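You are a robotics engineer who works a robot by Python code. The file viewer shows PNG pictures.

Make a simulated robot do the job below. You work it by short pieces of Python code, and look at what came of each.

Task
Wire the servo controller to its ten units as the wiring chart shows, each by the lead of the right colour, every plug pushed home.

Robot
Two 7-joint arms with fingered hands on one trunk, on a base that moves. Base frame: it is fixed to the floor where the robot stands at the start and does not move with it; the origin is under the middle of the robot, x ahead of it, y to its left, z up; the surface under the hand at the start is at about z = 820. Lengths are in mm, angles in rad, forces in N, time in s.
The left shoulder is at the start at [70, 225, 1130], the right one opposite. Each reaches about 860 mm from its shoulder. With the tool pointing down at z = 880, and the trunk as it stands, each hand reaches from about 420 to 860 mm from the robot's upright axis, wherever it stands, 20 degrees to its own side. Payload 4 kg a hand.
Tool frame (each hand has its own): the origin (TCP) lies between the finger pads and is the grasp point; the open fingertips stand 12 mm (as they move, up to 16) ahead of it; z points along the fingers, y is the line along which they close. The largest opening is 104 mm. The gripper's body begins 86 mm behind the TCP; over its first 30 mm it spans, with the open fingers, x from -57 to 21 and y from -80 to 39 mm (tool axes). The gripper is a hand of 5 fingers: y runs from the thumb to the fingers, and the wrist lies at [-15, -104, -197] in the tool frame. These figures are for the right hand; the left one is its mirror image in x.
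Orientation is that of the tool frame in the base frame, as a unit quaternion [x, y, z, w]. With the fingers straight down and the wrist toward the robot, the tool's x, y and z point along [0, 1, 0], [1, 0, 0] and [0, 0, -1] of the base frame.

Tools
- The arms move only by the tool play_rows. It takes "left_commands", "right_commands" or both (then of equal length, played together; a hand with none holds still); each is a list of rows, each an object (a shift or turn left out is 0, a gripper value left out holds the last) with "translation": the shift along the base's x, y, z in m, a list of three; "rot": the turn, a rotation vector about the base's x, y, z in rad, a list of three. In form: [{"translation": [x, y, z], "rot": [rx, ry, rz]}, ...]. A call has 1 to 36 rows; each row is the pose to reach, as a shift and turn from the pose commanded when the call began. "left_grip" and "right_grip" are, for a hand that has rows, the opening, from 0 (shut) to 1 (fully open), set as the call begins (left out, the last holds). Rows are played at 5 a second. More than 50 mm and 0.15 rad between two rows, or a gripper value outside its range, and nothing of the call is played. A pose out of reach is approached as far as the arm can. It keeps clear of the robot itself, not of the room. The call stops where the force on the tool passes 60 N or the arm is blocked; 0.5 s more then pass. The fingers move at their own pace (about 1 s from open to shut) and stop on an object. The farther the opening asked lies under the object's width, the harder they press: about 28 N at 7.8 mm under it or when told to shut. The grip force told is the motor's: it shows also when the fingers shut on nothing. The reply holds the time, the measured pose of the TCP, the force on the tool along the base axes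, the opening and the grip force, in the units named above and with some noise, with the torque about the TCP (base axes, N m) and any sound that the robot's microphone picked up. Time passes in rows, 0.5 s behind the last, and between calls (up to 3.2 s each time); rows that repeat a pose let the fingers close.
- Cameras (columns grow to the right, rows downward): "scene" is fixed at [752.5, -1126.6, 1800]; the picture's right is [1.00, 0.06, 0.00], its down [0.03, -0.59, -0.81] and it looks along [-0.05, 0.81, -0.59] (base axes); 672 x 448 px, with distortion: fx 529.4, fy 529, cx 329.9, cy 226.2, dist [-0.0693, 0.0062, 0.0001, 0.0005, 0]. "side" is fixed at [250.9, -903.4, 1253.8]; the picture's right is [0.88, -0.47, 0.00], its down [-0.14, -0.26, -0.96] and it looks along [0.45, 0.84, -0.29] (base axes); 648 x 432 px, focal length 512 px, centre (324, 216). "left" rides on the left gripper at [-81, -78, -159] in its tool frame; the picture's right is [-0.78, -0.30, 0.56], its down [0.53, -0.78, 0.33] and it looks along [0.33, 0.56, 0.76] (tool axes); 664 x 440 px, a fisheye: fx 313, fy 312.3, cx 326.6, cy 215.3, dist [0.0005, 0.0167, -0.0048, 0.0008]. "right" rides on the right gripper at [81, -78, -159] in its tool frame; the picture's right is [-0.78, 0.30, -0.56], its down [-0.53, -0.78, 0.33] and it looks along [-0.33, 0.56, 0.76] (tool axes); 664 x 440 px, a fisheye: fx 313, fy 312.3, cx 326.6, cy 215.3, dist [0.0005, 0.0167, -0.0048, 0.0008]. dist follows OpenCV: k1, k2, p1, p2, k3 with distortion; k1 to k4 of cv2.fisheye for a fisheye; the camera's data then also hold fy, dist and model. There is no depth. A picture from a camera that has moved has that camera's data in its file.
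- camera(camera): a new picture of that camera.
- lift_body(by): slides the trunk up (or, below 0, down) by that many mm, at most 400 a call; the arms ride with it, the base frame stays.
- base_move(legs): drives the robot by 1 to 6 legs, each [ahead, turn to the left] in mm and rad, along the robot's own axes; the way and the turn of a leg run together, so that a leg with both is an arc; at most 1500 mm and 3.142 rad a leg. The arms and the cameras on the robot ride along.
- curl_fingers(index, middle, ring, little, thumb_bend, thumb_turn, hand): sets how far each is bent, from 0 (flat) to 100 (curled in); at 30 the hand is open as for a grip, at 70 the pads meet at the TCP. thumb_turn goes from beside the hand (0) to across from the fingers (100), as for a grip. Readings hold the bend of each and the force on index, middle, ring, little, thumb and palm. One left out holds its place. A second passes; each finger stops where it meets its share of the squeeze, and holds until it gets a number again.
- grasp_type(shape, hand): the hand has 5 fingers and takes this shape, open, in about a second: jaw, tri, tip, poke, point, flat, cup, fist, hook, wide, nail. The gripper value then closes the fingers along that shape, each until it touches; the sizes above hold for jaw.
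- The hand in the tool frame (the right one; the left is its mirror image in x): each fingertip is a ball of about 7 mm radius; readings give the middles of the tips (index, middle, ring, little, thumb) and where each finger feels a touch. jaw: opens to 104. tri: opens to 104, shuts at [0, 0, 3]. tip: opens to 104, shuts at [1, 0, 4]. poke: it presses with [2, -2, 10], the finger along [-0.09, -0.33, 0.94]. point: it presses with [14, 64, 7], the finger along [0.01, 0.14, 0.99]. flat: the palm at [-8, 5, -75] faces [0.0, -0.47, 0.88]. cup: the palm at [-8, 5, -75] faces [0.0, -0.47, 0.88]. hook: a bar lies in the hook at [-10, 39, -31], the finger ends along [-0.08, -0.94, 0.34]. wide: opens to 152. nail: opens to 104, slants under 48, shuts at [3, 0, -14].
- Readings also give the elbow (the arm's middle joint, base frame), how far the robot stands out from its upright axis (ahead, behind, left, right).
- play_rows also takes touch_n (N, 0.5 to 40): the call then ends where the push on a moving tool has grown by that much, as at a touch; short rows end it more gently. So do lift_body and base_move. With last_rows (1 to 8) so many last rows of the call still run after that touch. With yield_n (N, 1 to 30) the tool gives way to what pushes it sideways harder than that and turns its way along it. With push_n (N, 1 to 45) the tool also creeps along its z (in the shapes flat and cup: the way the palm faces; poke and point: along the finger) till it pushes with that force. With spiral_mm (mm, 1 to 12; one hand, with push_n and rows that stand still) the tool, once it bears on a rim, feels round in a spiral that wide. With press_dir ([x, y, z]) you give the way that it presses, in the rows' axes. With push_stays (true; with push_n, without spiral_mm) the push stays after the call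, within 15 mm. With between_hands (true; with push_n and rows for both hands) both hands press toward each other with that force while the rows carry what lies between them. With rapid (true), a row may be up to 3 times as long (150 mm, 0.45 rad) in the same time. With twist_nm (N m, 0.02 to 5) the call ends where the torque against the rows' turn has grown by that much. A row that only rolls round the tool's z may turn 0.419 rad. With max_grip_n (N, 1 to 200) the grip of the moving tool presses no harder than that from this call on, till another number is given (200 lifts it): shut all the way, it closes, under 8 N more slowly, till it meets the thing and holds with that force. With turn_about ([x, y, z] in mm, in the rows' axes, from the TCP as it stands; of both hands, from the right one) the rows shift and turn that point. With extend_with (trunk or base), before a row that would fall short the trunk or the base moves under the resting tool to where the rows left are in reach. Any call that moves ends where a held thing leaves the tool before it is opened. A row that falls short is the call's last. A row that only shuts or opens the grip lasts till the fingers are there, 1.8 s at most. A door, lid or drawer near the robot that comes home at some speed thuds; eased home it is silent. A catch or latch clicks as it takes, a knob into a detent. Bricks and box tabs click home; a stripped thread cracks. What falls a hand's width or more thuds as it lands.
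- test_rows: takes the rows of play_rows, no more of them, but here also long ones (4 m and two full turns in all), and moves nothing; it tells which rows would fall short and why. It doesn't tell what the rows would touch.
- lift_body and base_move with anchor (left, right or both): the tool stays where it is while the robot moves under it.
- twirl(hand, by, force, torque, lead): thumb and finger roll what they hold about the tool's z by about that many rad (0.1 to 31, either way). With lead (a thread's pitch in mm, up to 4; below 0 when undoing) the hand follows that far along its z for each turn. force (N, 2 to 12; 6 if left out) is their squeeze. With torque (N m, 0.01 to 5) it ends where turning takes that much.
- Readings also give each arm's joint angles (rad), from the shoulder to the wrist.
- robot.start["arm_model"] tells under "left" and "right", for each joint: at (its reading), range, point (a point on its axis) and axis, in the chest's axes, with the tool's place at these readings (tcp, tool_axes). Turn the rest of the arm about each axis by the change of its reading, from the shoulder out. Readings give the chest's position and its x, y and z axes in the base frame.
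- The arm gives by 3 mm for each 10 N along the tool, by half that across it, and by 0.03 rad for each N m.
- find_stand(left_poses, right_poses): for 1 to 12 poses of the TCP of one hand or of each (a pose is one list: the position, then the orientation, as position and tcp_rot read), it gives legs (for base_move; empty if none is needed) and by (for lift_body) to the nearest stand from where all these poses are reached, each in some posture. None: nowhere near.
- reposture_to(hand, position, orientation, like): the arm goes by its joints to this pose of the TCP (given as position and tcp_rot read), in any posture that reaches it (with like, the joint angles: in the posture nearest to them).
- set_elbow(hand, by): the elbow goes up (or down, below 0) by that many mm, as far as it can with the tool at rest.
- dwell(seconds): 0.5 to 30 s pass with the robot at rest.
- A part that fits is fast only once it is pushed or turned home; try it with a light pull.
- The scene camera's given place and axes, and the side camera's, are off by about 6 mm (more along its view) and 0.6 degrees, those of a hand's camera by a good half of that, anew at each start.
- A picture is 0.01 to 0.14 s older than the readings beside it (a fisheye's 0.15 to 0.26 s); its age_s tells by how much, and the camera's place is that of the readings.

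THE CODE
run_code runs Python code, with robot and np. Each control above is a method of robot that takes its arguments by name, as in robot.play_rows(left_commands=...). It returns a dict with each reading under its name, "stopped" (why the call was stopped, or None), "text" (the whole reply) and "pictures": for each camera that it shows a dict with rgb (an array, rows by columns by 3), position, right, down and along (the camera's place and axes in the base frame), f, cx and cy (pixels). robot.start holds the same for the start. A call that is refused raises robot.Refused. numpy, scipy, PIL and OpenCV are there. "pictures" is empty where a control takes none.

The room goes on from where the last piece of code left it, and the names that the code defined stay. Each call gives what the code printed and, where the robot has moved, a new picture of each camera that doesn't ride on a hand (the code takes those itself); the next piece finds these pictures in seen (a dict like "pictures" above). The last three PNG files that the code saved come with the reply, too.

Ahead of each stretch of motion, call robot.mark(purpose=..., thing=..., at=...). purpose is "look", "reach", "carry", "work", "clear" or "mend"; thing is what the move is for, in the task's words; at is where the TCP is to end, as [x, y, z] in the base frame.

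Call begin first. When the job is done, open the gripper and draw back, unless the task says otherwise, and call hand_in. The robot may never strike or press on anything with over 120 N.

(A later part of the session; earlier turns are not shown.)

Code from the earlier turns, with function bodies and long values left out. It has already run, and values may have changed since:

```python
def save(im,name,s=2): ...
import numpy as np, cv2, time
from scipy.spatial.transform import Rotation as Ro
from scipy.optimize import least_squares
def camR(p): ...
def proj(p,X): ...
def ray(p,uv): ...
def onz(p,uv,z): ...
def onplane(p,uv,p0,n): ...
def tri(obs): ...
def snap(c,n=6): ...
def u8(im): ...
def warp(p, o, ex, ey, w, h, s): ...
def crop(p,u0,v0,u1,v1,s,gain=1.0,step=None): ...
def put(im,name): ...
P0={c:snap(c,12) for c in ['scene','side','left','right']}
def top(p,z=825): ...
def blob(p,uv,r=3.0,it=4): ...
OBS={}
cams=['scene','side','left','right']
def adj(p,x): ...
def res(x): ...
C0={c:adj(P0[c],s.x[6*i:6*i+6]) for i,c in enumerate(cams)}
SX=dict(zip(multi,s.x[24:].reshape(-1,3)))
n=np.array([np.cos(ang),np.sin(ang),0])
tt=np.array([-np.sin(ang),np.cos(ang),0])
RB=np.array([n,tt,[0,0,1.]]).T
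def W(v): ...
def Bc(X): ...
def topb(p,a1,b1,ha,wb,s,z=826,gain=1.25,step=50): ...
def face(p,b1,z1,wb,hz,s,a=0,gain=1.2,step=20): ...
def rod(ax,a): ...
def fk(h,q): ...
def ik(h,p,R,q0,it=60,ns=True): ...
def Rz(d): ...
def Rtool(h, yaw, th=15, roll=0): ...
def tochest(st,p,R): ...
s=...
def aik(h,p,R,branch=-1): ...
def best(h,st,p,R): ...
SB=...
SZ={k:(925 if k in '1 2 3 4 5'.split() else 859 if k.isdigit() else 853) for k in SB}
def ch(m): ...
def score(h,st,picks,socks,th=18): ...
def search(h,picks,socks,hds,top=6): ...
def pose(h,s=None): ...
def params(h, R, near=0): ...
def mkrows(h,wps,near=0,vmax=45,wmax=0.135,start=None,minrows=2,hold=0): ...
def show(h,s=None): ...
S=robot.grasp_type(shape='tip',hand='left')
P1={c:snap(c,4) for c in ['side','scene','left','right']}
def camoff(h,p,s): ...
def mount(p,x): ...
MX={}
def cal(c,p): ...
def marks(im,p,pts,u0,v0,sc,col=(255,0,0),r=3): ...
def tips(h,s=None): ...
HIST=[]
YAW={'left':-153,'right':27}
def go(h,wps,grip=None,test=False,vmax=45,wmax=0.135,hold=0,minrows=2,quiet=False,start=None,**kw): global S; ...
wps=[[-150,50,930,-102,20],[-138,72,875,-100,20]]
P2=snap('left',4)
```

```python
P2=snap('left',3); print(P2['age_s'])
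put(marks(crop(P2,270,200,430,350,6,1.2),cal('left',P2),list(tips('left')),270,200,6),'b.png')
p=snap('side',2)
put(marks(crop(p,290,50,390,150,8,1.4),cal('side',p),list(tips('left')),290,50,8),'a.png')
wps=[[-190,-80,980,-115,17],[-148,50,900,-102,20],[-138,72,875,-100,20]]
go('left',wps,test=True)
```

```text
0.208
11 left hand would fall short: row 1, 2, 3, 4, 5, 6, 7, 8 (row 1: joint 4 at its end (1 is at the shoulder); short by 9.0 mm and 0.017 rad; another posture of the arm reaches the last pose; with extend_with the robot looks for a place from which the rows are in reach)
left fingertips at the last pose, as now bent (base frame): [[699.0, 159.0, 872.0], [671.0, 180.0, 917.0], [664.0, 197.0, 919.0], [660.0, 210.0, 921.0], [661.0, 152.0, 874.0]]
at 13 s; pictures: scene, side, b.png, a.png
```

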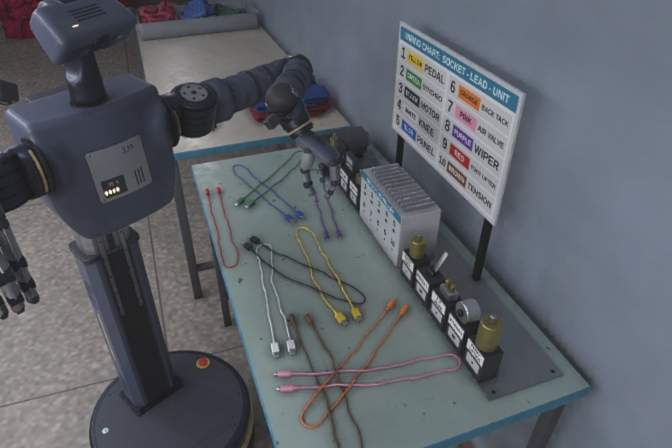

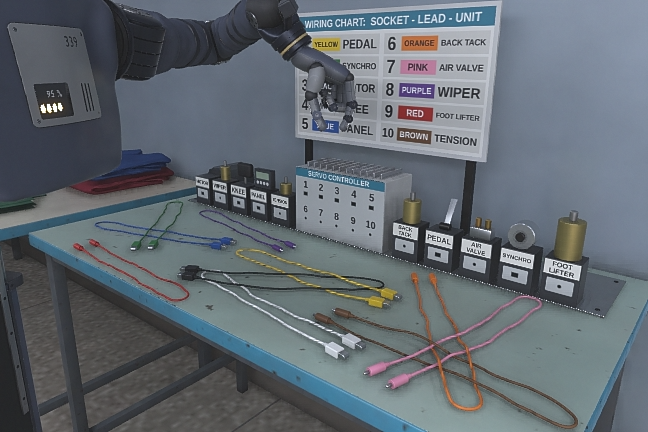

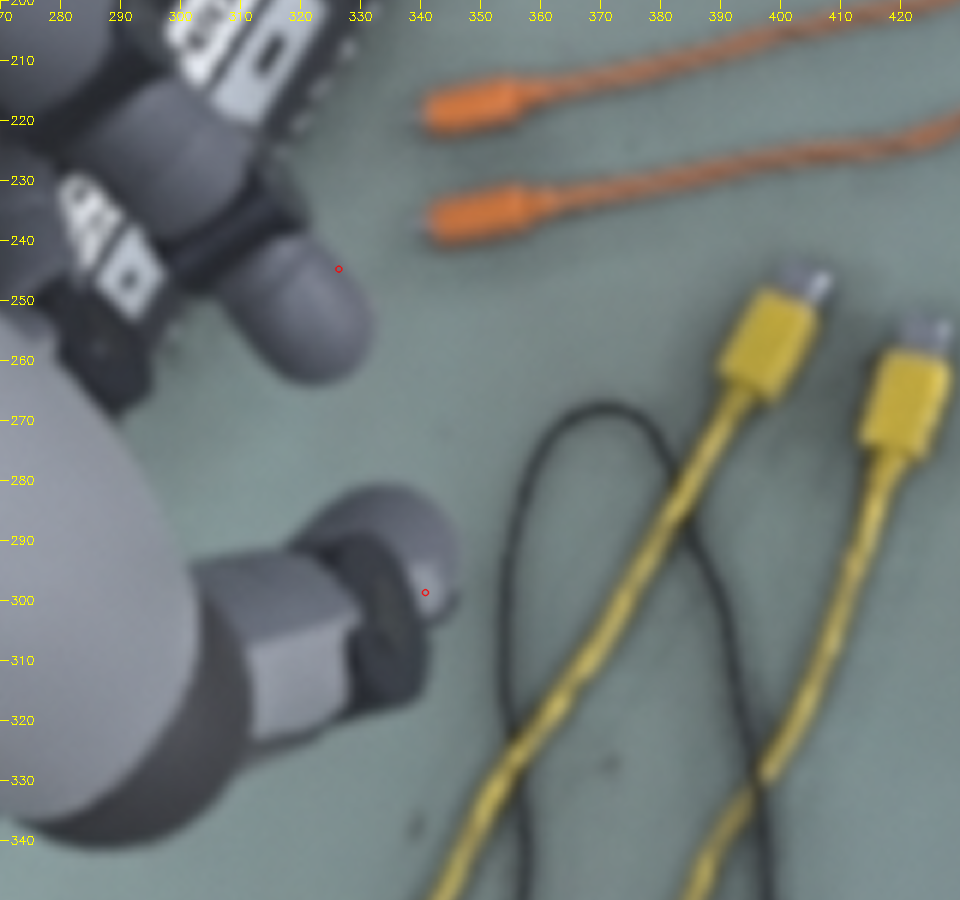

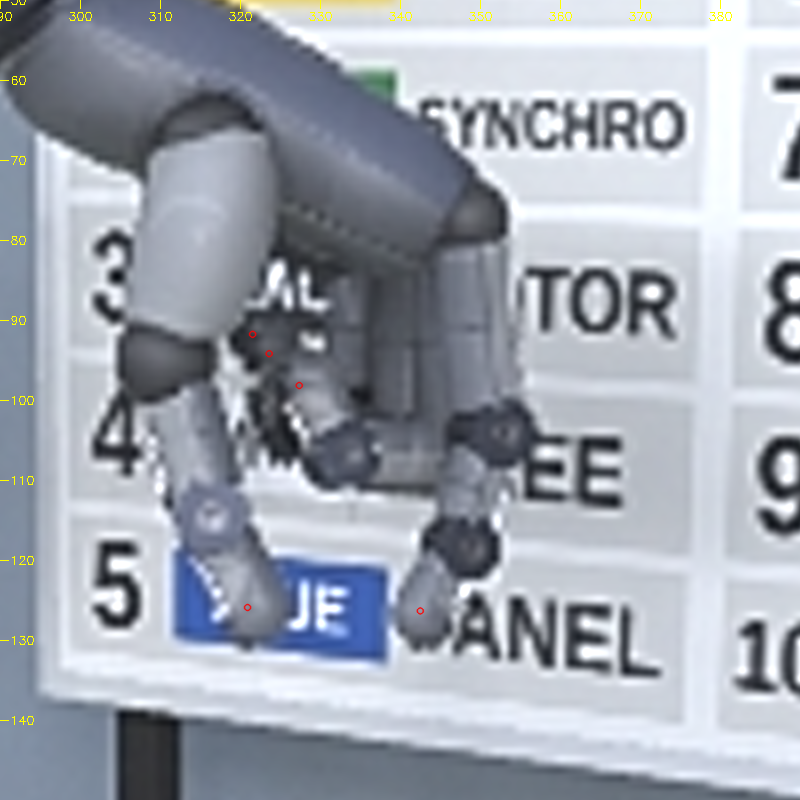

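```python
def stand():
    c=Bc(S['chest position']); x=RB.T@np.array(S['chest axes'][0]); return (c[0],c[1],np.degrees(np.arctan2(x[1],x[0])),c[2])
def check(h,Pm):
    st=stand(); out=[]
    for w in Pm:
        pc,Rc=tochest(st,w[:3],Rtool(h,*w[3:])); sg=1 if h=='left' else -1
        wr=pc+Rc@np.array([15*sg,-104,-197.]); d=np.linalg.norm(wr-[69.8,225*sg,0])
        out.append((int(d),round(float(best(h,st,w[:3],Rtool(h,*w[3:]))[0]),2)))
    return out
def go(h,wps,grip=None,test=False,vmax=45,wmax=0.135,hold=0,minrows=2,quiet=False,start=None,force=False,**kw):
    global S
    rows,Pm=mkrows(h,wps,YAW[h],vmax,wmax,start=start,hold=hold,minrows=minrows)
    r=robot.test_rows(**{h+'_commands':rows})
    bad='short' in r['text']
    if test or bad: print(len(rows),r['text'],check(h,Pm))
    if test: return
    if bad and not force: raise RuntimeError('path falls short; not played')
    a={h+'_commands':rows}
    if grip is not None: a[h+'_grip']=grip
    S=robot.play_rows(**a,**kw)
    YAW[h]=params(h,pose(h)[1],Pm[-1][3])[0]
    if not quiet: show(h)
    for l in S['text'].split('\n'):
        if not l.startswith(('left_','right_','clock','trunk travel','robot x','stands out','chest ')) and 'joints allow' not in l: print('   >>',l)
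    return S
VIEWS=[]
def look(h,n=3):
    p=snap(h,n); p['S']={k:v for k,v in S.items() if k!='pictures'}; p['h']=h; VIEWS.append(p); return p
wps=[[-190,-140,1090,-120,14],[-140,-40,970,-108,18],[-138,72,875,-100,20]]
go('left',wps,hold=1)
P3=look('left')
put(marks(crop(P3,0,0,664,440,2,1.2),cal('left',P3),list(SX.values())+list(tips('left')),0,0,2),'a.png')
put(marks(crop(P3,270,230,430,380,7,1.2),cal('left',P3),list(tips('left')),270,230,7),'b.png')
```

```text
left t 16.1 p [-140.85   69.63  876.  ] ypr [-99.78  20.01   0.14] F [ 0.75 -0.54  1.  ] T [-0.02 -0.01  0.01] open 28.0 grip 0.0 stopped None
   q [1.424, 2.187, -2.4, 2.129, -0.251, -0.435, 2.304] elbow [-310.68  355.25 1291.9 ] ff [0.0, 0.0, 0.0, 0.1, 0.1, 0.0] chest [-706.57   31.79 1278.8 ]
at 16 s; pictures: scene, side, a.png, b.png
```

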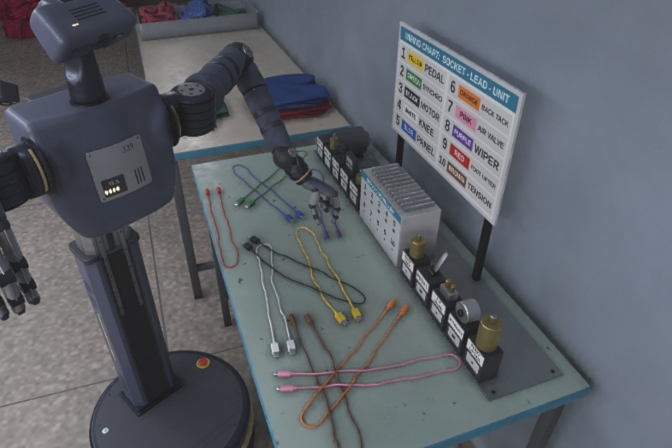

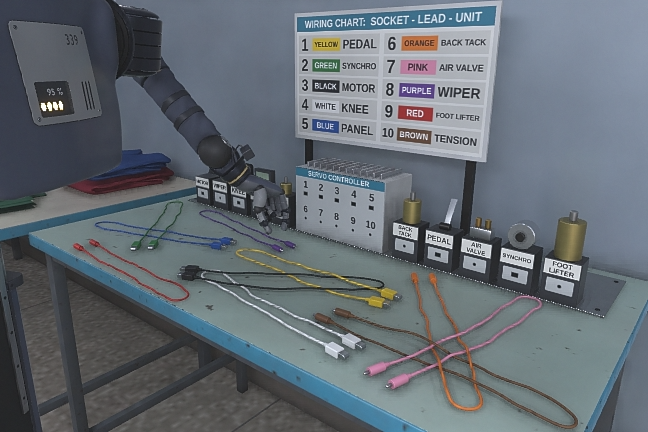

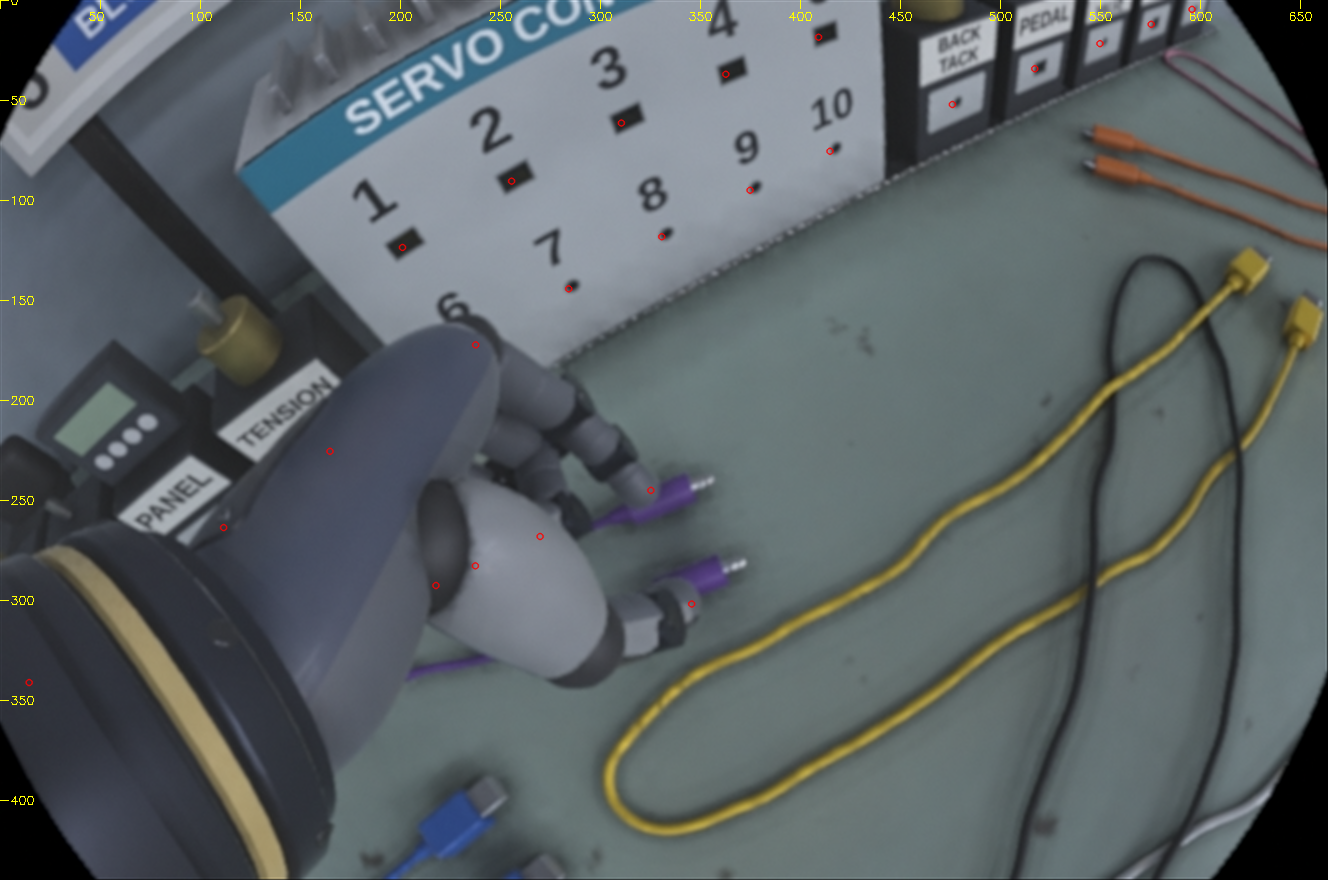

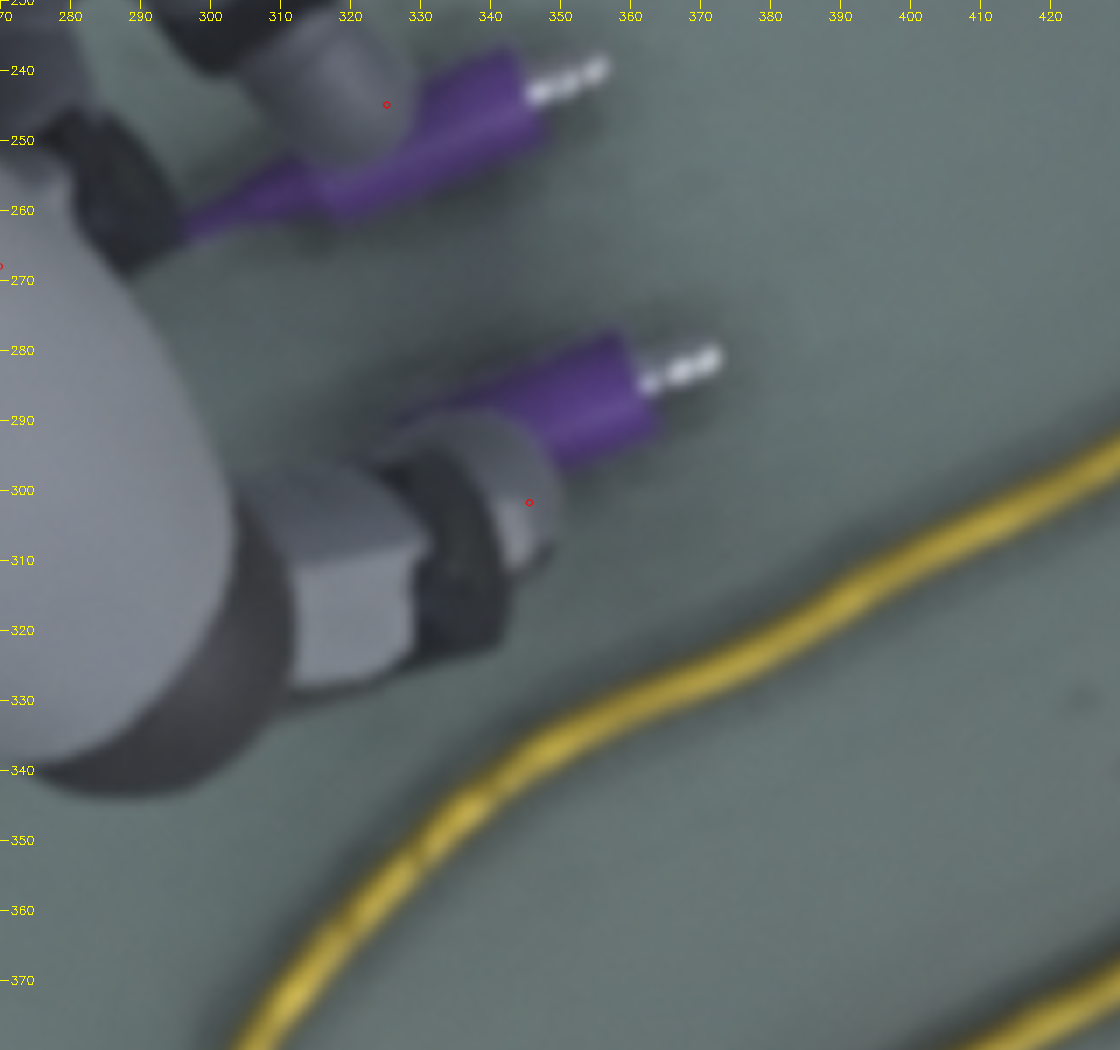

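```python
from scipy import ndimage as ndi
USB=['1','2','3','4','5','MOTOR','KNEE','PANEL','PEDAL','SYNCHRO']
SOCK={k:np.array([0,SB[k],SZ[k]],float) for k in SB}
def findsock(pc,k,rng=7):
    X=SOCK[k]; uv=proj(pc,W(X))
    if not(4<uv[0]<pc['rgb'].shape[1]-4 and 4<uv[1]<pc['rgb'].shape[0]-4): return None
    v=W(X)-pc['position']
    if v@n<=0 or v@pc['along']<0: return None
    sc=4;H=20
    g=warp(pc,W(X+[0,H,H]),-tt,[0,0,-1],2*H,2*H,sc).mean(2)
    hw,hh=(7,5) if k in USB else (3,3)
    yy,xx=np.mgrid[-H*sc:H*sc,-H*sc:H*sc]/sc
    resp=ndi.uniform_filter(g,(int(2*hh*sc),int(2*hw*sc)))-ndi.uniform_filter(g,(int(2*(hh+4)*sc),int(2*(hw+5)*sc)))
    resp[(abs(xx)>rng)|(abs(yy)>rng)]=1e9
    i,j=np.unravel_index(np.argmin(resp),resp.shape); cx,cy=xx[i,j],yy[i,j]
    for it in range(4):
        e=np.maximum(abs(xx-cx)/(hw+5),abs(yy-cy)/(hh+5.5))
        ring=(e>0.9)&(e<1.05); bg=np.median(g[ring]); mn=g[e<0.6].min()
        w=np.clip(bg-g-0.25*(bg-mn),0,None)*(e<0.9)
        if w.sum()<=0: return None
        cx,cy=(w*xx).sum()/w.sum(),(w*yy).sum()/w.sum()
    con=(bg-mn)/bg; uni=g[ring].std()/(bg-mn+1e-6)
    if con<0.15 or uni>0.17 or bg<70: return None
    return proj(pc,W(X+[0,-cx,-cy])),(-cx,-cy),con,uni
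BV=[]  # bundle views: (cam, picture, {name:uv})
def addview(c,p,skip=(),verbose=True,rng=7):
    pc=cal(c,p); d={}
    for k in SOCK:
        if k in skip: continue
        r=findsock(pc,k,rng)
        if r: d[k]=r[0]
        if r and verbose: print(k,np.round(r[1],1),end='; ')
    if verbose: print()
    BV.append((c,{a:b for a,b in p.items() if a not in('rgb','S')},d))
for c in cams: BV.append((c,P0[c],{k:OBS[k][c] for k in OBS if c in OBS[k] and (k in SOCK or k in('s1','s3','s4','s7'))}))
for c,p in [('left',P1['left']),('right',P1['right']),('left',P2),('left',P3)]: addview(c,p)
GEO=np.array([0,0,0,925,859,853,815.5]) # da, db, dheading, z upper, z lower, z units, z top
SPK={k:Bc(tri([(C0[c],uv) for c,uv in OBS[k].items()])[0])[:2] for k in ('s1','s3','s4','s7')}
TIPOBS=[]  # (cam, raw picture, X base, uv, sigma)
SB0=dict(SB)
def bundle(verbose=True):
    global MX,GEO,SOCK,ZT
    sk=list(SOCK); spn=list(SPK)
    def unpack(x):
        mx={c:x[6*i:6*i+6] for i,c in enumerate(cams)}; g=x[24:31]; db=x[31:31+len(sk)]; sp=x[31+len(sk):].reshape(-1,2)
        pts={}
        for k,d in zip(sk,db):
            b=SB0[k]+d+g[1]; pts[k]=np.array([g[0]-g[2]*b/1000,b,g[3] if k in USB[:5] else g[4] if k.isdigit() else g[5]])
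        for k,q in zip(spn,sp): pts[k]=np.r_[q,g[6]]
        return mx,g,db,pts
    def res(x,parts=False):
        mx,g,db,pts=unpack(x); r=[]
        for c,p,d in BV:
            if not d: r.append(np.zeros(0)); continue
            e=proj(mount(p,mx[c]),W(np.array([pts[k] for k in d])))-np.array(list(d.values())); r.append(e.ravel()/0.25)
        for c,p,X,uv,sg in TIPOBS: r.append((proj(mount(p,mx[c]),X)-uv)/sg)
        if parts: return r
        for i,c in enumerate(cams):
            s_=1 if i<2 else 0.55; r.append(mx[c][:3]/(4*s_)); r.append(mx[c][3:]/(0.007*s_))
        r.append(db/0.5)
        return np.concatenate(r)
    x0=np.r_[np.concatenate([MX[c] for c in cams]),GEO,np.zeros(len(sk)),np.concatenate([SPK[k] for k in spn])]
    sol=least_squares(res,x0,loss='soft_l1',f_scale=2,x_scale=np.r_[np.tile([1,1,1,.001,.001,.001],4),np.ones(len(x0)-24)])
    mx,g,db,pts=unpack(sol.x); MX=mx; GEO=g; ZT=g[6]
    for k in sk: SOCK[k]=pts[k]
    if verbose:
        for c in cams: print(c,mx[c][:3],np.degrees(mx[c][3:]))
        print('geo',g,'db',db); print('rms px',[round(float(np.sqrt(np.mean(e**2))*0.25),2) if len(e) else None for e in res(sol.x,True)])
bundle()
im=crop(P3,270,230,430,380,7,1.2)
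put(marks(im,cal('left',P3),list(tips('left')),270,230,7),'b.png')
print(S['left_fingertips'])
```

```text
10 [-1.5  5.4]; BACK [-1.2  5.1]; SYNCHRO [0.6 5.5]; FOOT [1. 5.]; 
SYNCHRO [-0.6  4.6]; FOOT [-0.4  3.7]; 
6 [-2.   2.9]; 7 [-1.7  2.8]; 8 [-1.3  2.3]; TENSION [-2.5  3. ]; PEDAL [-0.5  0.7]; AIR [-0.5  0.3]; SYNCHRO [ 0.1 -0.2]; 
1 [-1.9  1.1]; 2 [-2.5  0.8]; 3 [-3.2  0.6]; 4 [-3.8  0.2]; 5 [-4.4 -0.1]; 7 [-2.2  0.6]; 8 [-2.7  0.3]; 9 [-3.3  0. ]; 10 [-3.9 -0.3]; BACK [-5. -1.]; PEDAL [-6.3 -1.5]; AIR [-7.3 -1.9]; SYNCHRO [-8.3 -2.4]; 
scene [ 8.05 -2.29  2.45] [-0.05  0.37 -0.34]
side [ 0.05 -1.97 -1.84] [ 0.01 -0.08 -0.67]
left [-1.01 -1.66 -3.56] [-0.33  0.05 -0.38]
right [ 6.92 -2.37 -3.78] [0.15 0.22 0.26]
geo [ -0.64  -1.82   1.73 931.77 865.96 859.81 820.91] db [ 0.09 -0.06 -0.12 -0.16 -0.18 -0.24 -0.03 -0.03 -0.08  0.04 -0.33 -0.08  0.18 -0.25 -0.44  0.01  0.15  0.36  0.66  0.71]
rms px [0.15, 0.1, 0.18, 0.1, 0.15, 0.23, 0.25, 0.2]
[[-0.1, 20.4, 4.0], [9.0, -4.2, -46.8], [25.0, -6.9, -55.9], [36.3, -8.4, -60.6], [-0.6, -21.5, 3.1]]
at 16 s; pictures: b.png
```

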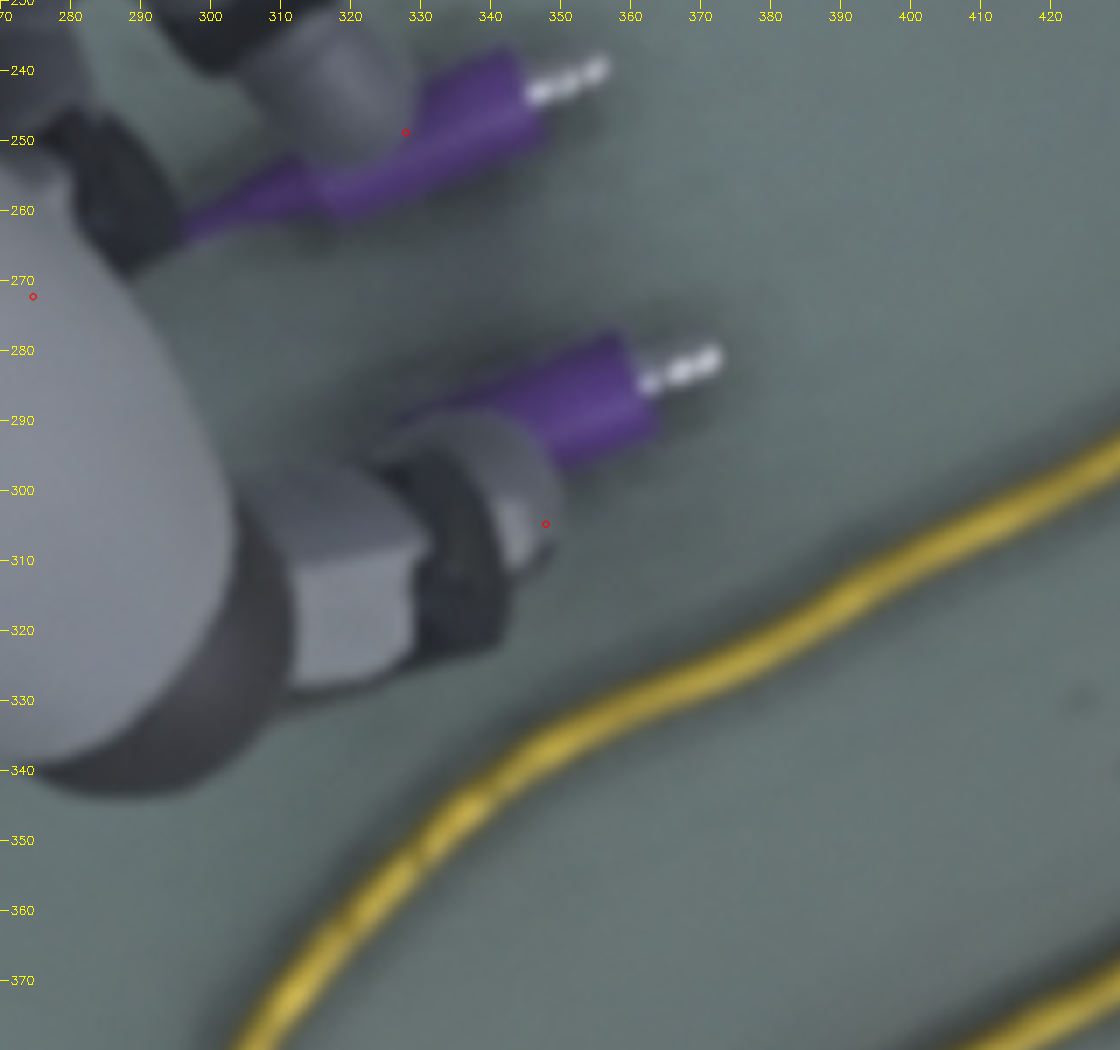

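```python
print(camoff('left',P3,S)[0])
S0=robot.start
def tile(c,p,X,half=20,sc=8,gain=1.5):
    uv=proj(cal(c,p),X); u0,v0=int(uv[0])-half,int(uv[1])-half
    print((u0,v0),end=' ')
    return marks(crop(p,u0,v0,u0+2*half,v0+2*half,sc,gain,10),cal(c,p),[X],u0,v0,sc)
Pside3=snap('side',4);Pscene3=snap('scene',4)
r1=[tile('left',P0['left'],tips('left',S0)[0]),tile('left',P3,tips('left')[0]),tile('left',P3,tips('left')[4]),tile('right',P0['right'],tips('right',S0)[0],gain=2)];print()
r2=[tile('right',P0['right'],tips('right',S0)[4],gain=2),tile('right',P0['right'],tips('right',S0)[1],gain=2),tile('side',P0['side'],tips('right',S0)[4],10,16),tile('side',P0['side'],tips('left',S0)[4],10,16)];print()
r3=[tile('side',Pside3,tips('left')[4],10,16),tile('scene',Pscene3,tips('left')[4],10,16),tile('scene',P0['scene'],tips('right',S0)[4],10,16),tile('scene',P0['scene'],tips('left',S0)[4],10,16)]
put(np.vstack([np.hstack(r) for r in (r1,r2,r3)]),'a.png')
```

```text
[ -80.68  -76.68 -160.36]
(296, 178) (307, 228) (327, 284) (307, 179) 
(256, 342) (326, 192) (246, 63) (171, 63) 
(257, 222) (307, 213) (182, 200) (239, 101)
at 16 s; pictures: a.png
```

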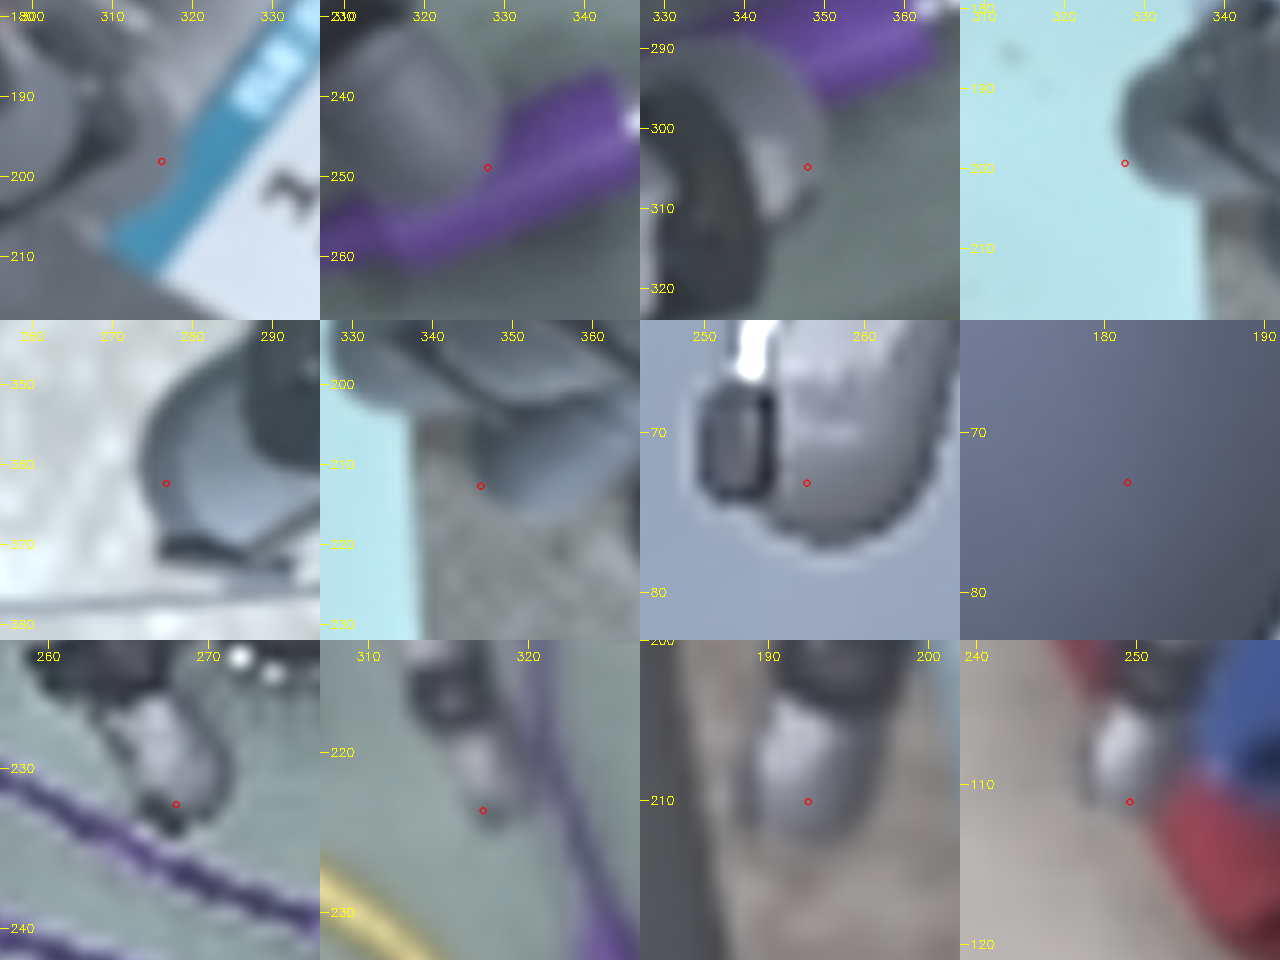

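```python
CO={'left':(np.array([-80.62,-77.9,-159.2]),camoff('left',P0['left'],S0)[1]),'right':(np.array([80.25,-77.9,-157.2]),camoff('right',P0['right'],S0)[1])}
def tcpcam(h,p):
    R=Ro.from_matrix(camR(p).T@CO[h][1]).as_matrix(); return p['position']-R@CO[h][0],R
def tipX(h,p,t):
    q,R=tcpcam(h,p); return q+R@np.array(t,float)
nr=lambda p:{a:b for a,b in p.items() if a not in('rgb','S')}
TIPOBS=[('left',nr(P3),tipX('left',P3,[-.1,20.4,4]),np.array([319.5,243.7]),0.8),('left',nr(P3),tipX('left',P3,[-.6,-21.5,3.1]),np.array([337.8,300.8]),0.8),
('right',nr(P0['right']),tipX('right',P0['right'],[6.4,58.8,3]),np.array([336.3,193.8]),0.8),('right',nr(P0['right']),tipX('right',P0['right'],[.3,-59.1,2]),np.array([286.5,358.5]),1.),('right',nr(P0['right']),tipX('right',P0['right'],[-11.3,59.2,4]),np.array([354,208]),0.8),
('side',nr(P0['side']),tipX('right',P0['right'],[.3,-59.1,2]),np.array([258,70.8]),0.7),
('side',nr(P0['side']),tipX('left',P1['left'],[-.2,-58.5,2.2]),np.array([372.8,79.0]),0.7),('side',nr(P0['side']),tipX('left',P1['left'],[.5,56.9,2.7]),np.array([464.7,81.0]),0.7),
('side',nr(P0['side']),tipX('left',P3,[-.6,-21.5,3.1]),np.array([268.3,230.3]),0.5),
('scene',nr(P0['scene']),tipX('left',P3,[-.6,-21.5,3.1]),np.array([317.5,222.3]),0.5),
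('scene',nr(P0['scene']),tipX('right',P0['right'],[.3,-59.1,2]),np.array([192.5,209.7]),0.5),('scene',nr(P0['scene']),tipX('left',P0['left'],[-.2,-58.5,2.2]),np.array([249,109.2]),0.5)]
bundle()
for c,p,X,uv,sg in TIPOBS: print(c,proj(cal(c,p),X)-uv)
put(np.hstack([topb(cal('left',P3),-80,110,80,80,8,ZT+7,1.5,10),topb(cal('left',P0['left']),-80,110,80,80,8,ZT+7,1.2,10)]),'a.png')
```

```text
scene [ 6.14 -0.65  4.16] [-0.13  0.41 -0.15]
side [-3.35  1.21 -2.4 ] [-0.03  0.09 -0.62]
left [ 2.04  1.13 -0.97] [-0.1   0.15 -0.29]
right [ 0.44  2.19 -2.82] [0.13 0.6  0.55]
geo [ -2.58  -3.95  -0.68 928.28 862.68 856.75 817.78] db [ 0.05 -0.04 -0.06 -0.03 -0.   -0.44 -0.15 -0.1  -0.03  0.09 -0.93 -0.21  0.06 -0.46 -0.94  0.19  0.42  0.66  1.01  1.17]
rms px [0.15, 0.1, 0.24, 0.13, 0.24, 0.47, 0.38, 0.23, 0.38, 0.69, 0.45, 0.1, 0.46, 0.2, 0.3, 0.72, 0.11, 0.18, 0.15, 0.29]
left [1.66 0.51]
left [ 3.13 -0.06]
right [-1.97  0.6 ]
right [-0.4  -0.39]
right [-2.04 -0.38]
side [-0.77  0.  ]
side [1.11 0.4 ]
side [-2.82  0.32]
side [-0.03 -0.3 ]
scene [ 0.35 -0.37]
scene [-0.09 -0.41]
scene [0.37 0.73]
at 16 s; pictures: a.png
```

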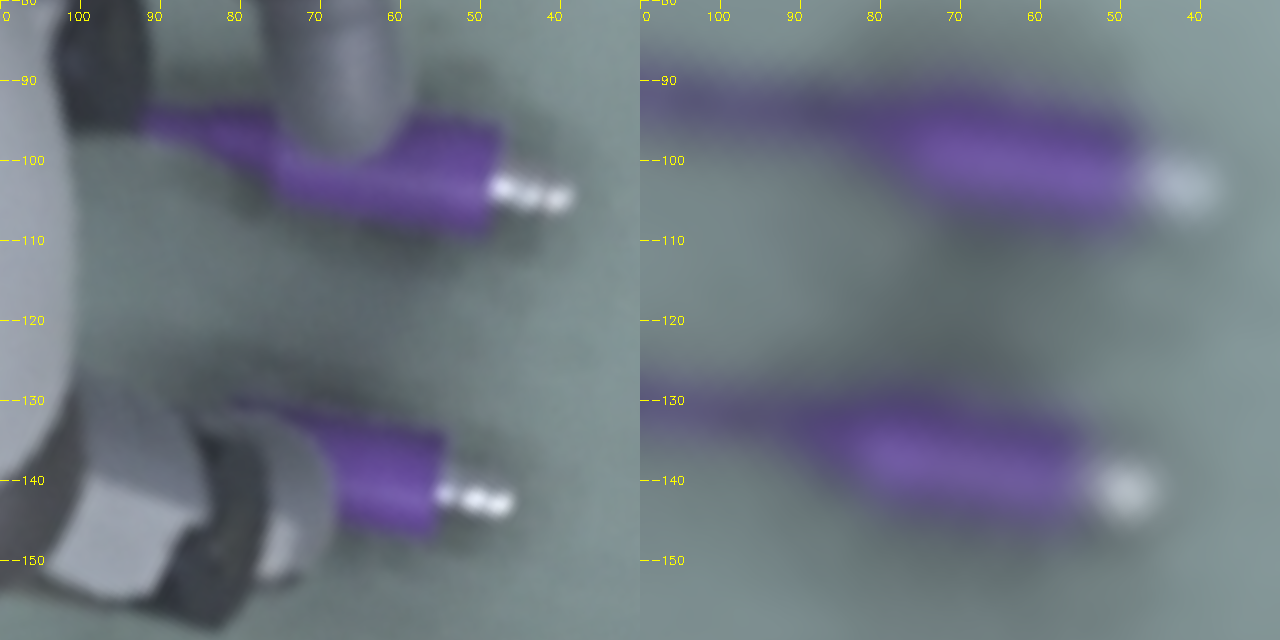

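```python
go('left',[[-138.0,71,850,-99,20],[-138.0,71,836,-99,20]],vmax=20)
go('left',[[-138.0,71,822,-99,20]],vmax=3,touch_n=2.0)
print(S['left_fingertips'],Bc(tips('left')))
print(S['text'])
P4=look('left')
put(marks(crop(P4,270,220,400,330,8,1.4),cal('left',P4),list(tips('left')),270,220,8),'b.png')
print(Bc(tcpcam('left',P4)[0]))
```

```text
left t 17.2 p [-138.14   72.17  835.2 ] ypr [-99.02  19.72   0.21] F [-0.12  1.25 -0.2 ] T [-0.03 -0.03 -0.03] open 28.0 grip 0.0 stopped None
   q [1.335, 1.948, -2.529, 2.016, -0.618, -0.572, 2.831] elbow [-247.24  310.95 1294.4 ] ff [0.0, 0.0, 0.1, 0.0, 0.1, 0.0] chest [-707.71   32.92 1280.7 ]
left t 18.5 p [-137.53   71.05  833.  ] ypr [-99.16  20.17  -0.15] F [-0.2  0.3  2.4] T [0.03 0.05 0.02] open 26.8 grip 0.0 stopped stopped in row 4 (left hand): the force on the tool changed by as much as was asked; the commanded pose now lies on the row's line, as far along as the tool got
   q [1.353, 1.948, -2.545, 2.005, -0.632, -0.564, 2.847] elbow [-247.46  310.94 1290.7 ] ff [0.1, 0.0, 0.1, 0.1, 2.1, 0.1] chest [-708.67   31.7  1280.1 ]
   >> stopped in row 4 (left hand): the force on the tool changed by as much as was asked; the commanded pose now lies on the row's line, as far along as the tool got
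[[-0.2, 20.8, 3.9], [9.0, -4.2, -46.8], [25.0, -6.9, -55.9], [36.3, -8.4, -60.6], [-0.6, -21.5, 3.1]] [[-117.25   66.23  829.35]
 [-137.66   95.97  873.84]
 [-137.43  114.32  876.87]
 [-136.96  126.63  877.39]
 [-159.02   72.86  830.35]]
clock: 18.5
left_position: [684.4, 157.8, 833.0]
left_tcp_rot: [0.607, 0.775, -0.109, 0.137]
left_wrist_force: [-0.3, 0.2, 2.4]
left_ft_torque: [0.01, 0.06, 0.02]
left_opening: 26.8
left_grip_force: 0.0
left_shape: tip
left_bend: [59.0, 93.0, 95.0, 96.0, 60.0, 100.0]
left_finger forces: [0.1, 0.0, 0.1, 0.1, 2.1, 0.1]
left_fingertips: [[-0.2, 20.8, 3.9], [9.0, -4.2, -46.8], [25.0, -6.9, -55.9], [36.3, -8.4, -60.6], [-0.6, -21.5, 3.1]]
left_touch: [-, -, -, -, [6.2, -24.0, 11.9]]
left_joint angles: [1.353, 1.948, -2.545, 2.005, -0.632, -0.564, 2.847]
left_elbow: [489.5, 335.7, 1290.7]
right_position: [364.3, -691.1, 1392.9]
right_tcp_rot: [0.907, 0.421, 0.0, 0.0]
right_wrist_force: [-0.5, 0.3, 0.0]
right_ft_torque: [0.0, 0.01, -0.02]
right_opening: 103.5
right_grip_force: 0.0
right_shape: jaw
right_bend: [30.0, 30.0, 30.0, 30.0, 30.0, 97.0]
right_finger forces: [0.0, 0.1, 0.0, 0.0, 0.1, 0.0]
right_fingertips: [[6.8, 58.8, 3.1], [-11.5, 59.4, 4.1], [-27.6, 58.9, 0.1], [-42.6, 57.2, -18.2], [0.5, -59.1, 2.0]]
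right_joint angles: [1.775, 0.876, -0.794, 1.567, -1.876, 1.981, -2.625]
right_elbow: [92.3, -643.3, 1337.5]
left joints allow a turn about the tool's z of: [0.175, -2.094]
trunk travel left (down, up): [-776.0, 164.0]
robot x, y, heading: [176.1, -105.0, -0.7]
stands out: [601.0, 270.0, 604.0, 548.0]
chest position: [174.0, -101.5, 1280.1]
chest axes: [[0.7648, -0.6442, 0.0001], [0.6442, 0.7648, 0.0], [0.0, 0.0001, 1.0]]
stopped in row 4 (left hand): the force on the tool changed by as much as was asked; the commanded pose now lies on the row's line, as far along as the tool got
[-137.12   71.62  834.31]
at 19 s; pictures: scene, side, b.png
```

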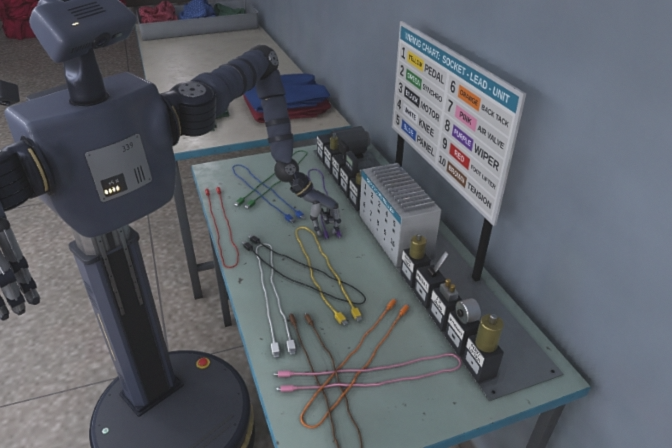

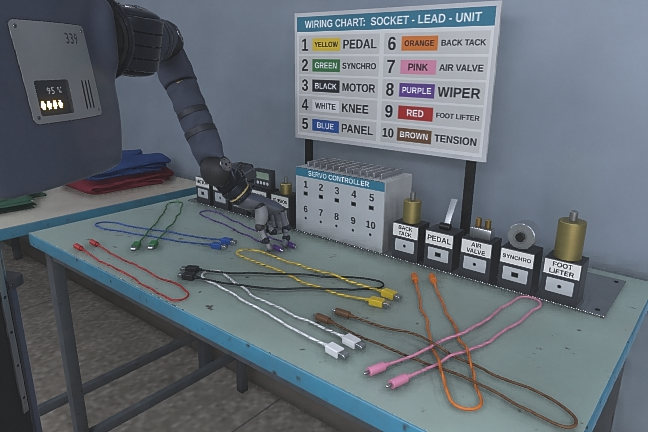

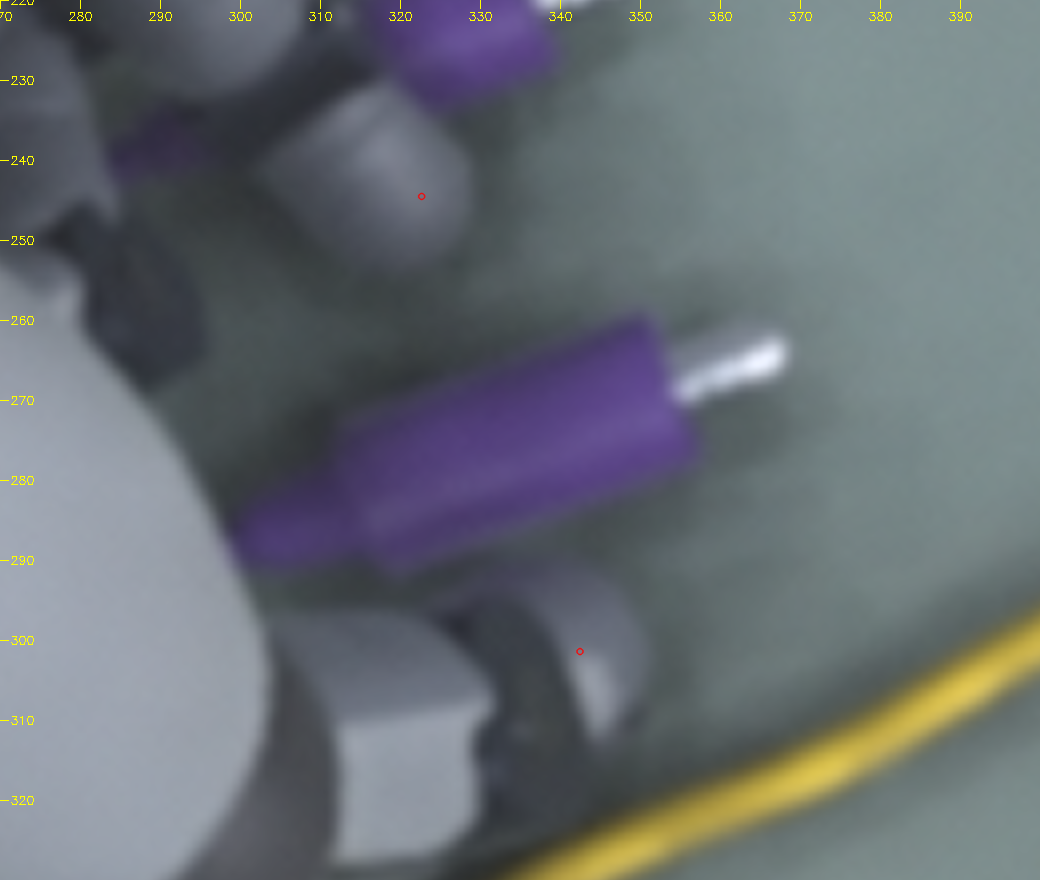

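```python
def grip(h,g,nrows=1,**kw):
    global S
    S=robot.play_rows(**{h+'_commands':[dict(translation=[0,0,0])]*nrows,h+'_grip':g},**kw); show(h)
    print('   tips',S[h+'_fingertips'][0],S[h+'_fingertips'][4],S.get(h+'_touch'))
    for l in S['text'].split('\n'):
        if not l.startswith(('left_','right_','clock','trunk travel','robot x','stands out','chest ')) and 'joints allow' not in l: print('   >>',l)
grip('left',0.0)
P5=look('left')
put(marks(crop(P5,270,220,400,330,8,1.4),cal('left',P5),list(tips('left')),270,220,8),'b.png')
p=snap('side',3); put(crop(p,240,205,320,265,12,1.4),'a.png')
print(Bc(tcpcam('left',P5)[0]))
go('left',[[-138,72,850,-98,20],[-125,200,900,-60,20],[-75,420,870,-5,20],[-50,437,865,0,20]],test=True)
```

```text
left t 20.2 p [-137.65   71.53  833.  ] ypr [-99.13  20.19   0.01] F [-0.46  0.2   1.9 ] T [0.   0.03 0.  ] open 7.5 grip 12.5 stopped None
   q [1.356, 1.95, -2.55, 2.004, -0.637, -0.564, 2.848] elbow [-249.8   311.06 1286.8 ] ff [12.9, 0.0, 0.1, 0.0, 13.4, 0.1] chest [-708.91   31.37 1280.1 ]
   tips [-0.7, 10.3, 4.4] [2.0, -11.0, 1.8] [[0.2, 5.5, 5.1], None, None, None, [1.3, -5.9, 4.9]]
[-137.03   72.06  834.23]
16 every row is in reach
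left fingertips at the last pose, as now bent (base frame): [[619.0, 540.0, 861.0], [598.0, 516.0, 910.0], [583.0, 507.0, 913.0], [572.0, 501.0, 914.0], [625.0, 520.0, 862.0]] [(364, 0.45), (347, 0.39), (337, 0.35), (331, 0.33), (329, 0.32), (330, 0.33), (335, 0.35), (344, 0.38), (355, 0.42), (370, 0.48), (388, 0.54), (408, 0.62), (432, 0.62), (457, 0.59), (480, 0.58), (493, 0.63)]
at 20 s; pictures: scene, side, b.png, a.png
```

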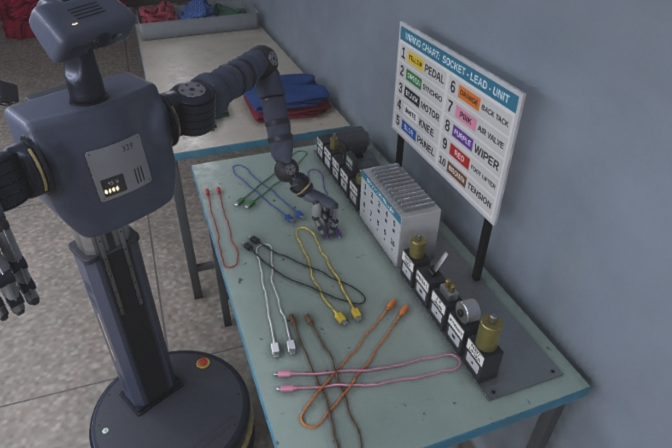

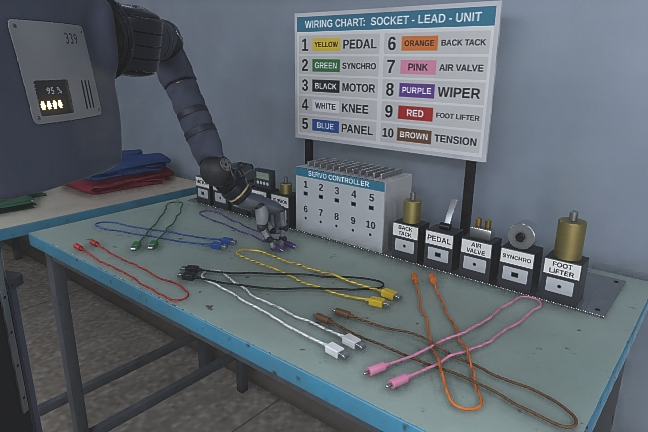

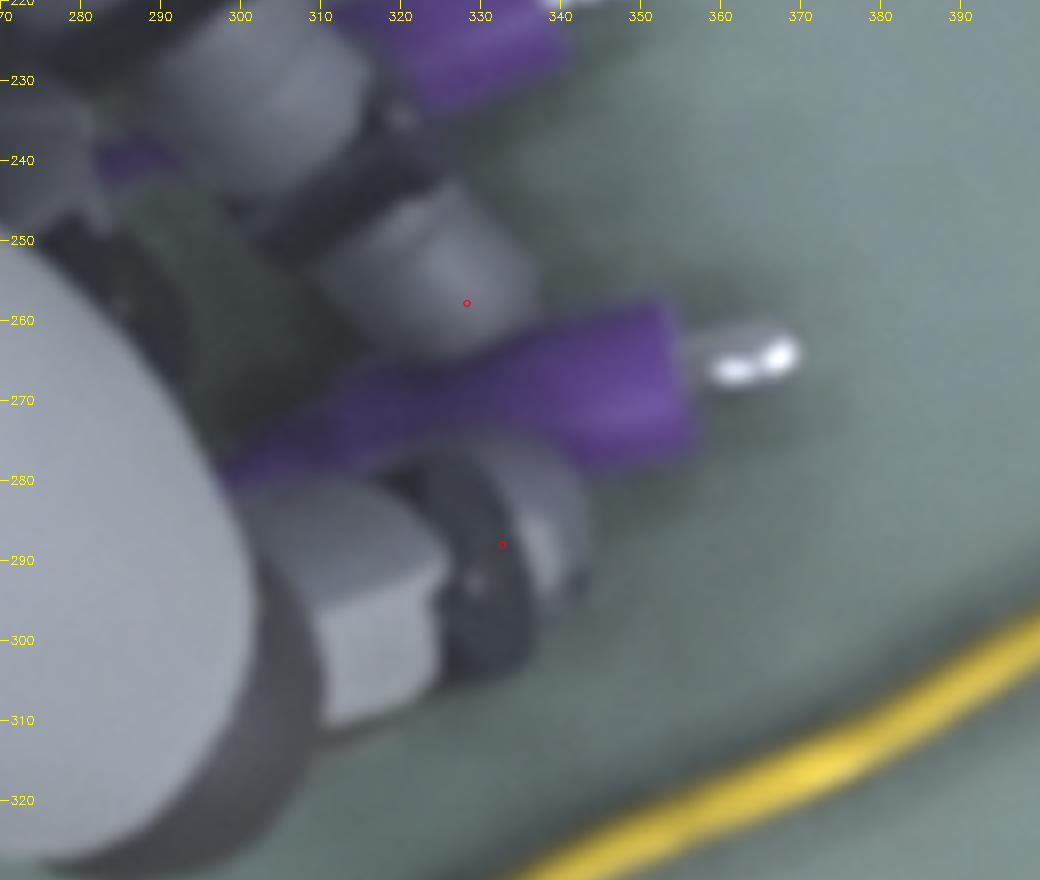

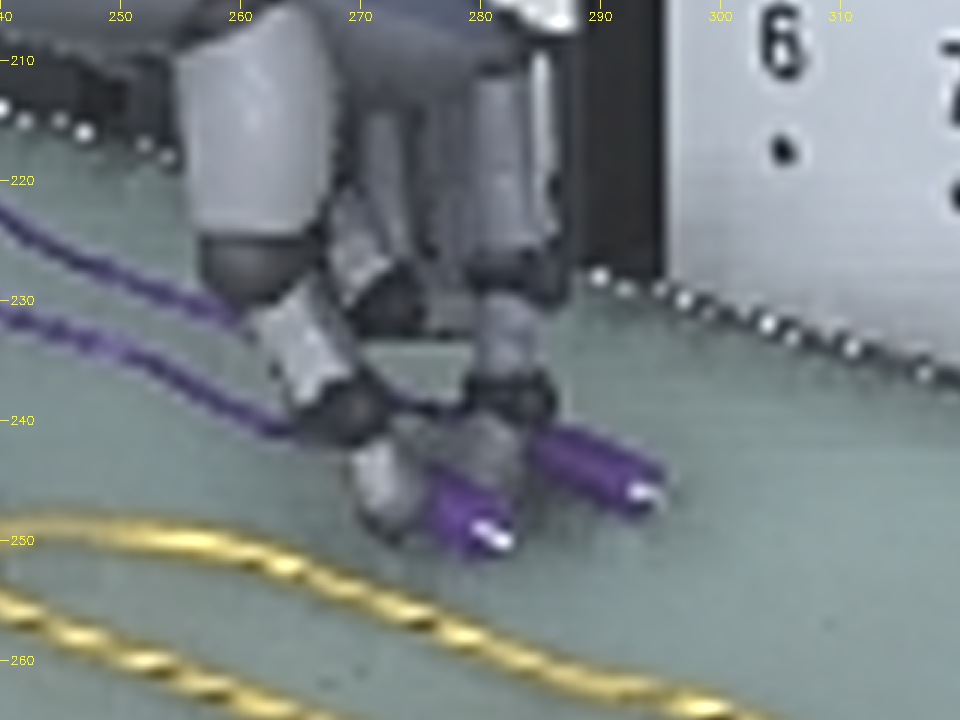

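```python
robot.mark(purpose='carry',thing='purple plug to the WIPER socket',at=W([-18,437,865]).tolist())
go('left',[[-138,74,852,-98,20],[-130,200,900,-58,20],[-85,420,875,0,20],[-50,437,865,6,20]],hold=1,vmax=38)
print(S['left_fingertips'],S.get('left_touch'))
P6=look('left'); Ps=snap('side',4); Pc=snap('scene',4)
put(marks(crop(P6,0,0,664,440,2,1.3),cal('left',P6),[W(x) for x in SOCK.values()],0,0,2),'a.png')
put(marks(crop(P6,280,210,420,320,8,1.4),cal('left',P6),[W(SOCK['WIPER'])],280,210,8),'b.png')
put(np.hstack([crop(Ps,185,165,245,225,11,1.4),crop(Pc,295,130,355,190,11,1.5)]),'c.png')
```

```text
left t 24.3 p [-48.44 438.22 866.  ] ypr [ 6.17 19.97 -0.08] F [ 0.32 -0.03 -1.1 ] T [ 0.01 -0.05 -0.01] open 7.3 grip 12.3 stopped None
   q [1.585, 2.281, -2.36, 1.494, 0.733, -1.004, 2.676] elbow [-337.19  366.5  1262.1 ] ff [9.5, 0.0, 0.1, 0.1, 9.9, 0.0] chest [-707.08   30.05 1278.2 ]
[[-0.7, 10.3, 4.4], [8.0, -2.9, -58.8], [25.1, -3.8, -66.1], [37.5, -4.8, -69.9], [-1.6, -11.8, 2.9]] [[-1.6, 6.1, 5.0], None, None, None, [-0.8, -6.0, 3.8]]
at 24 s; pictures: scene, side, a.png, b.png, c.png
```

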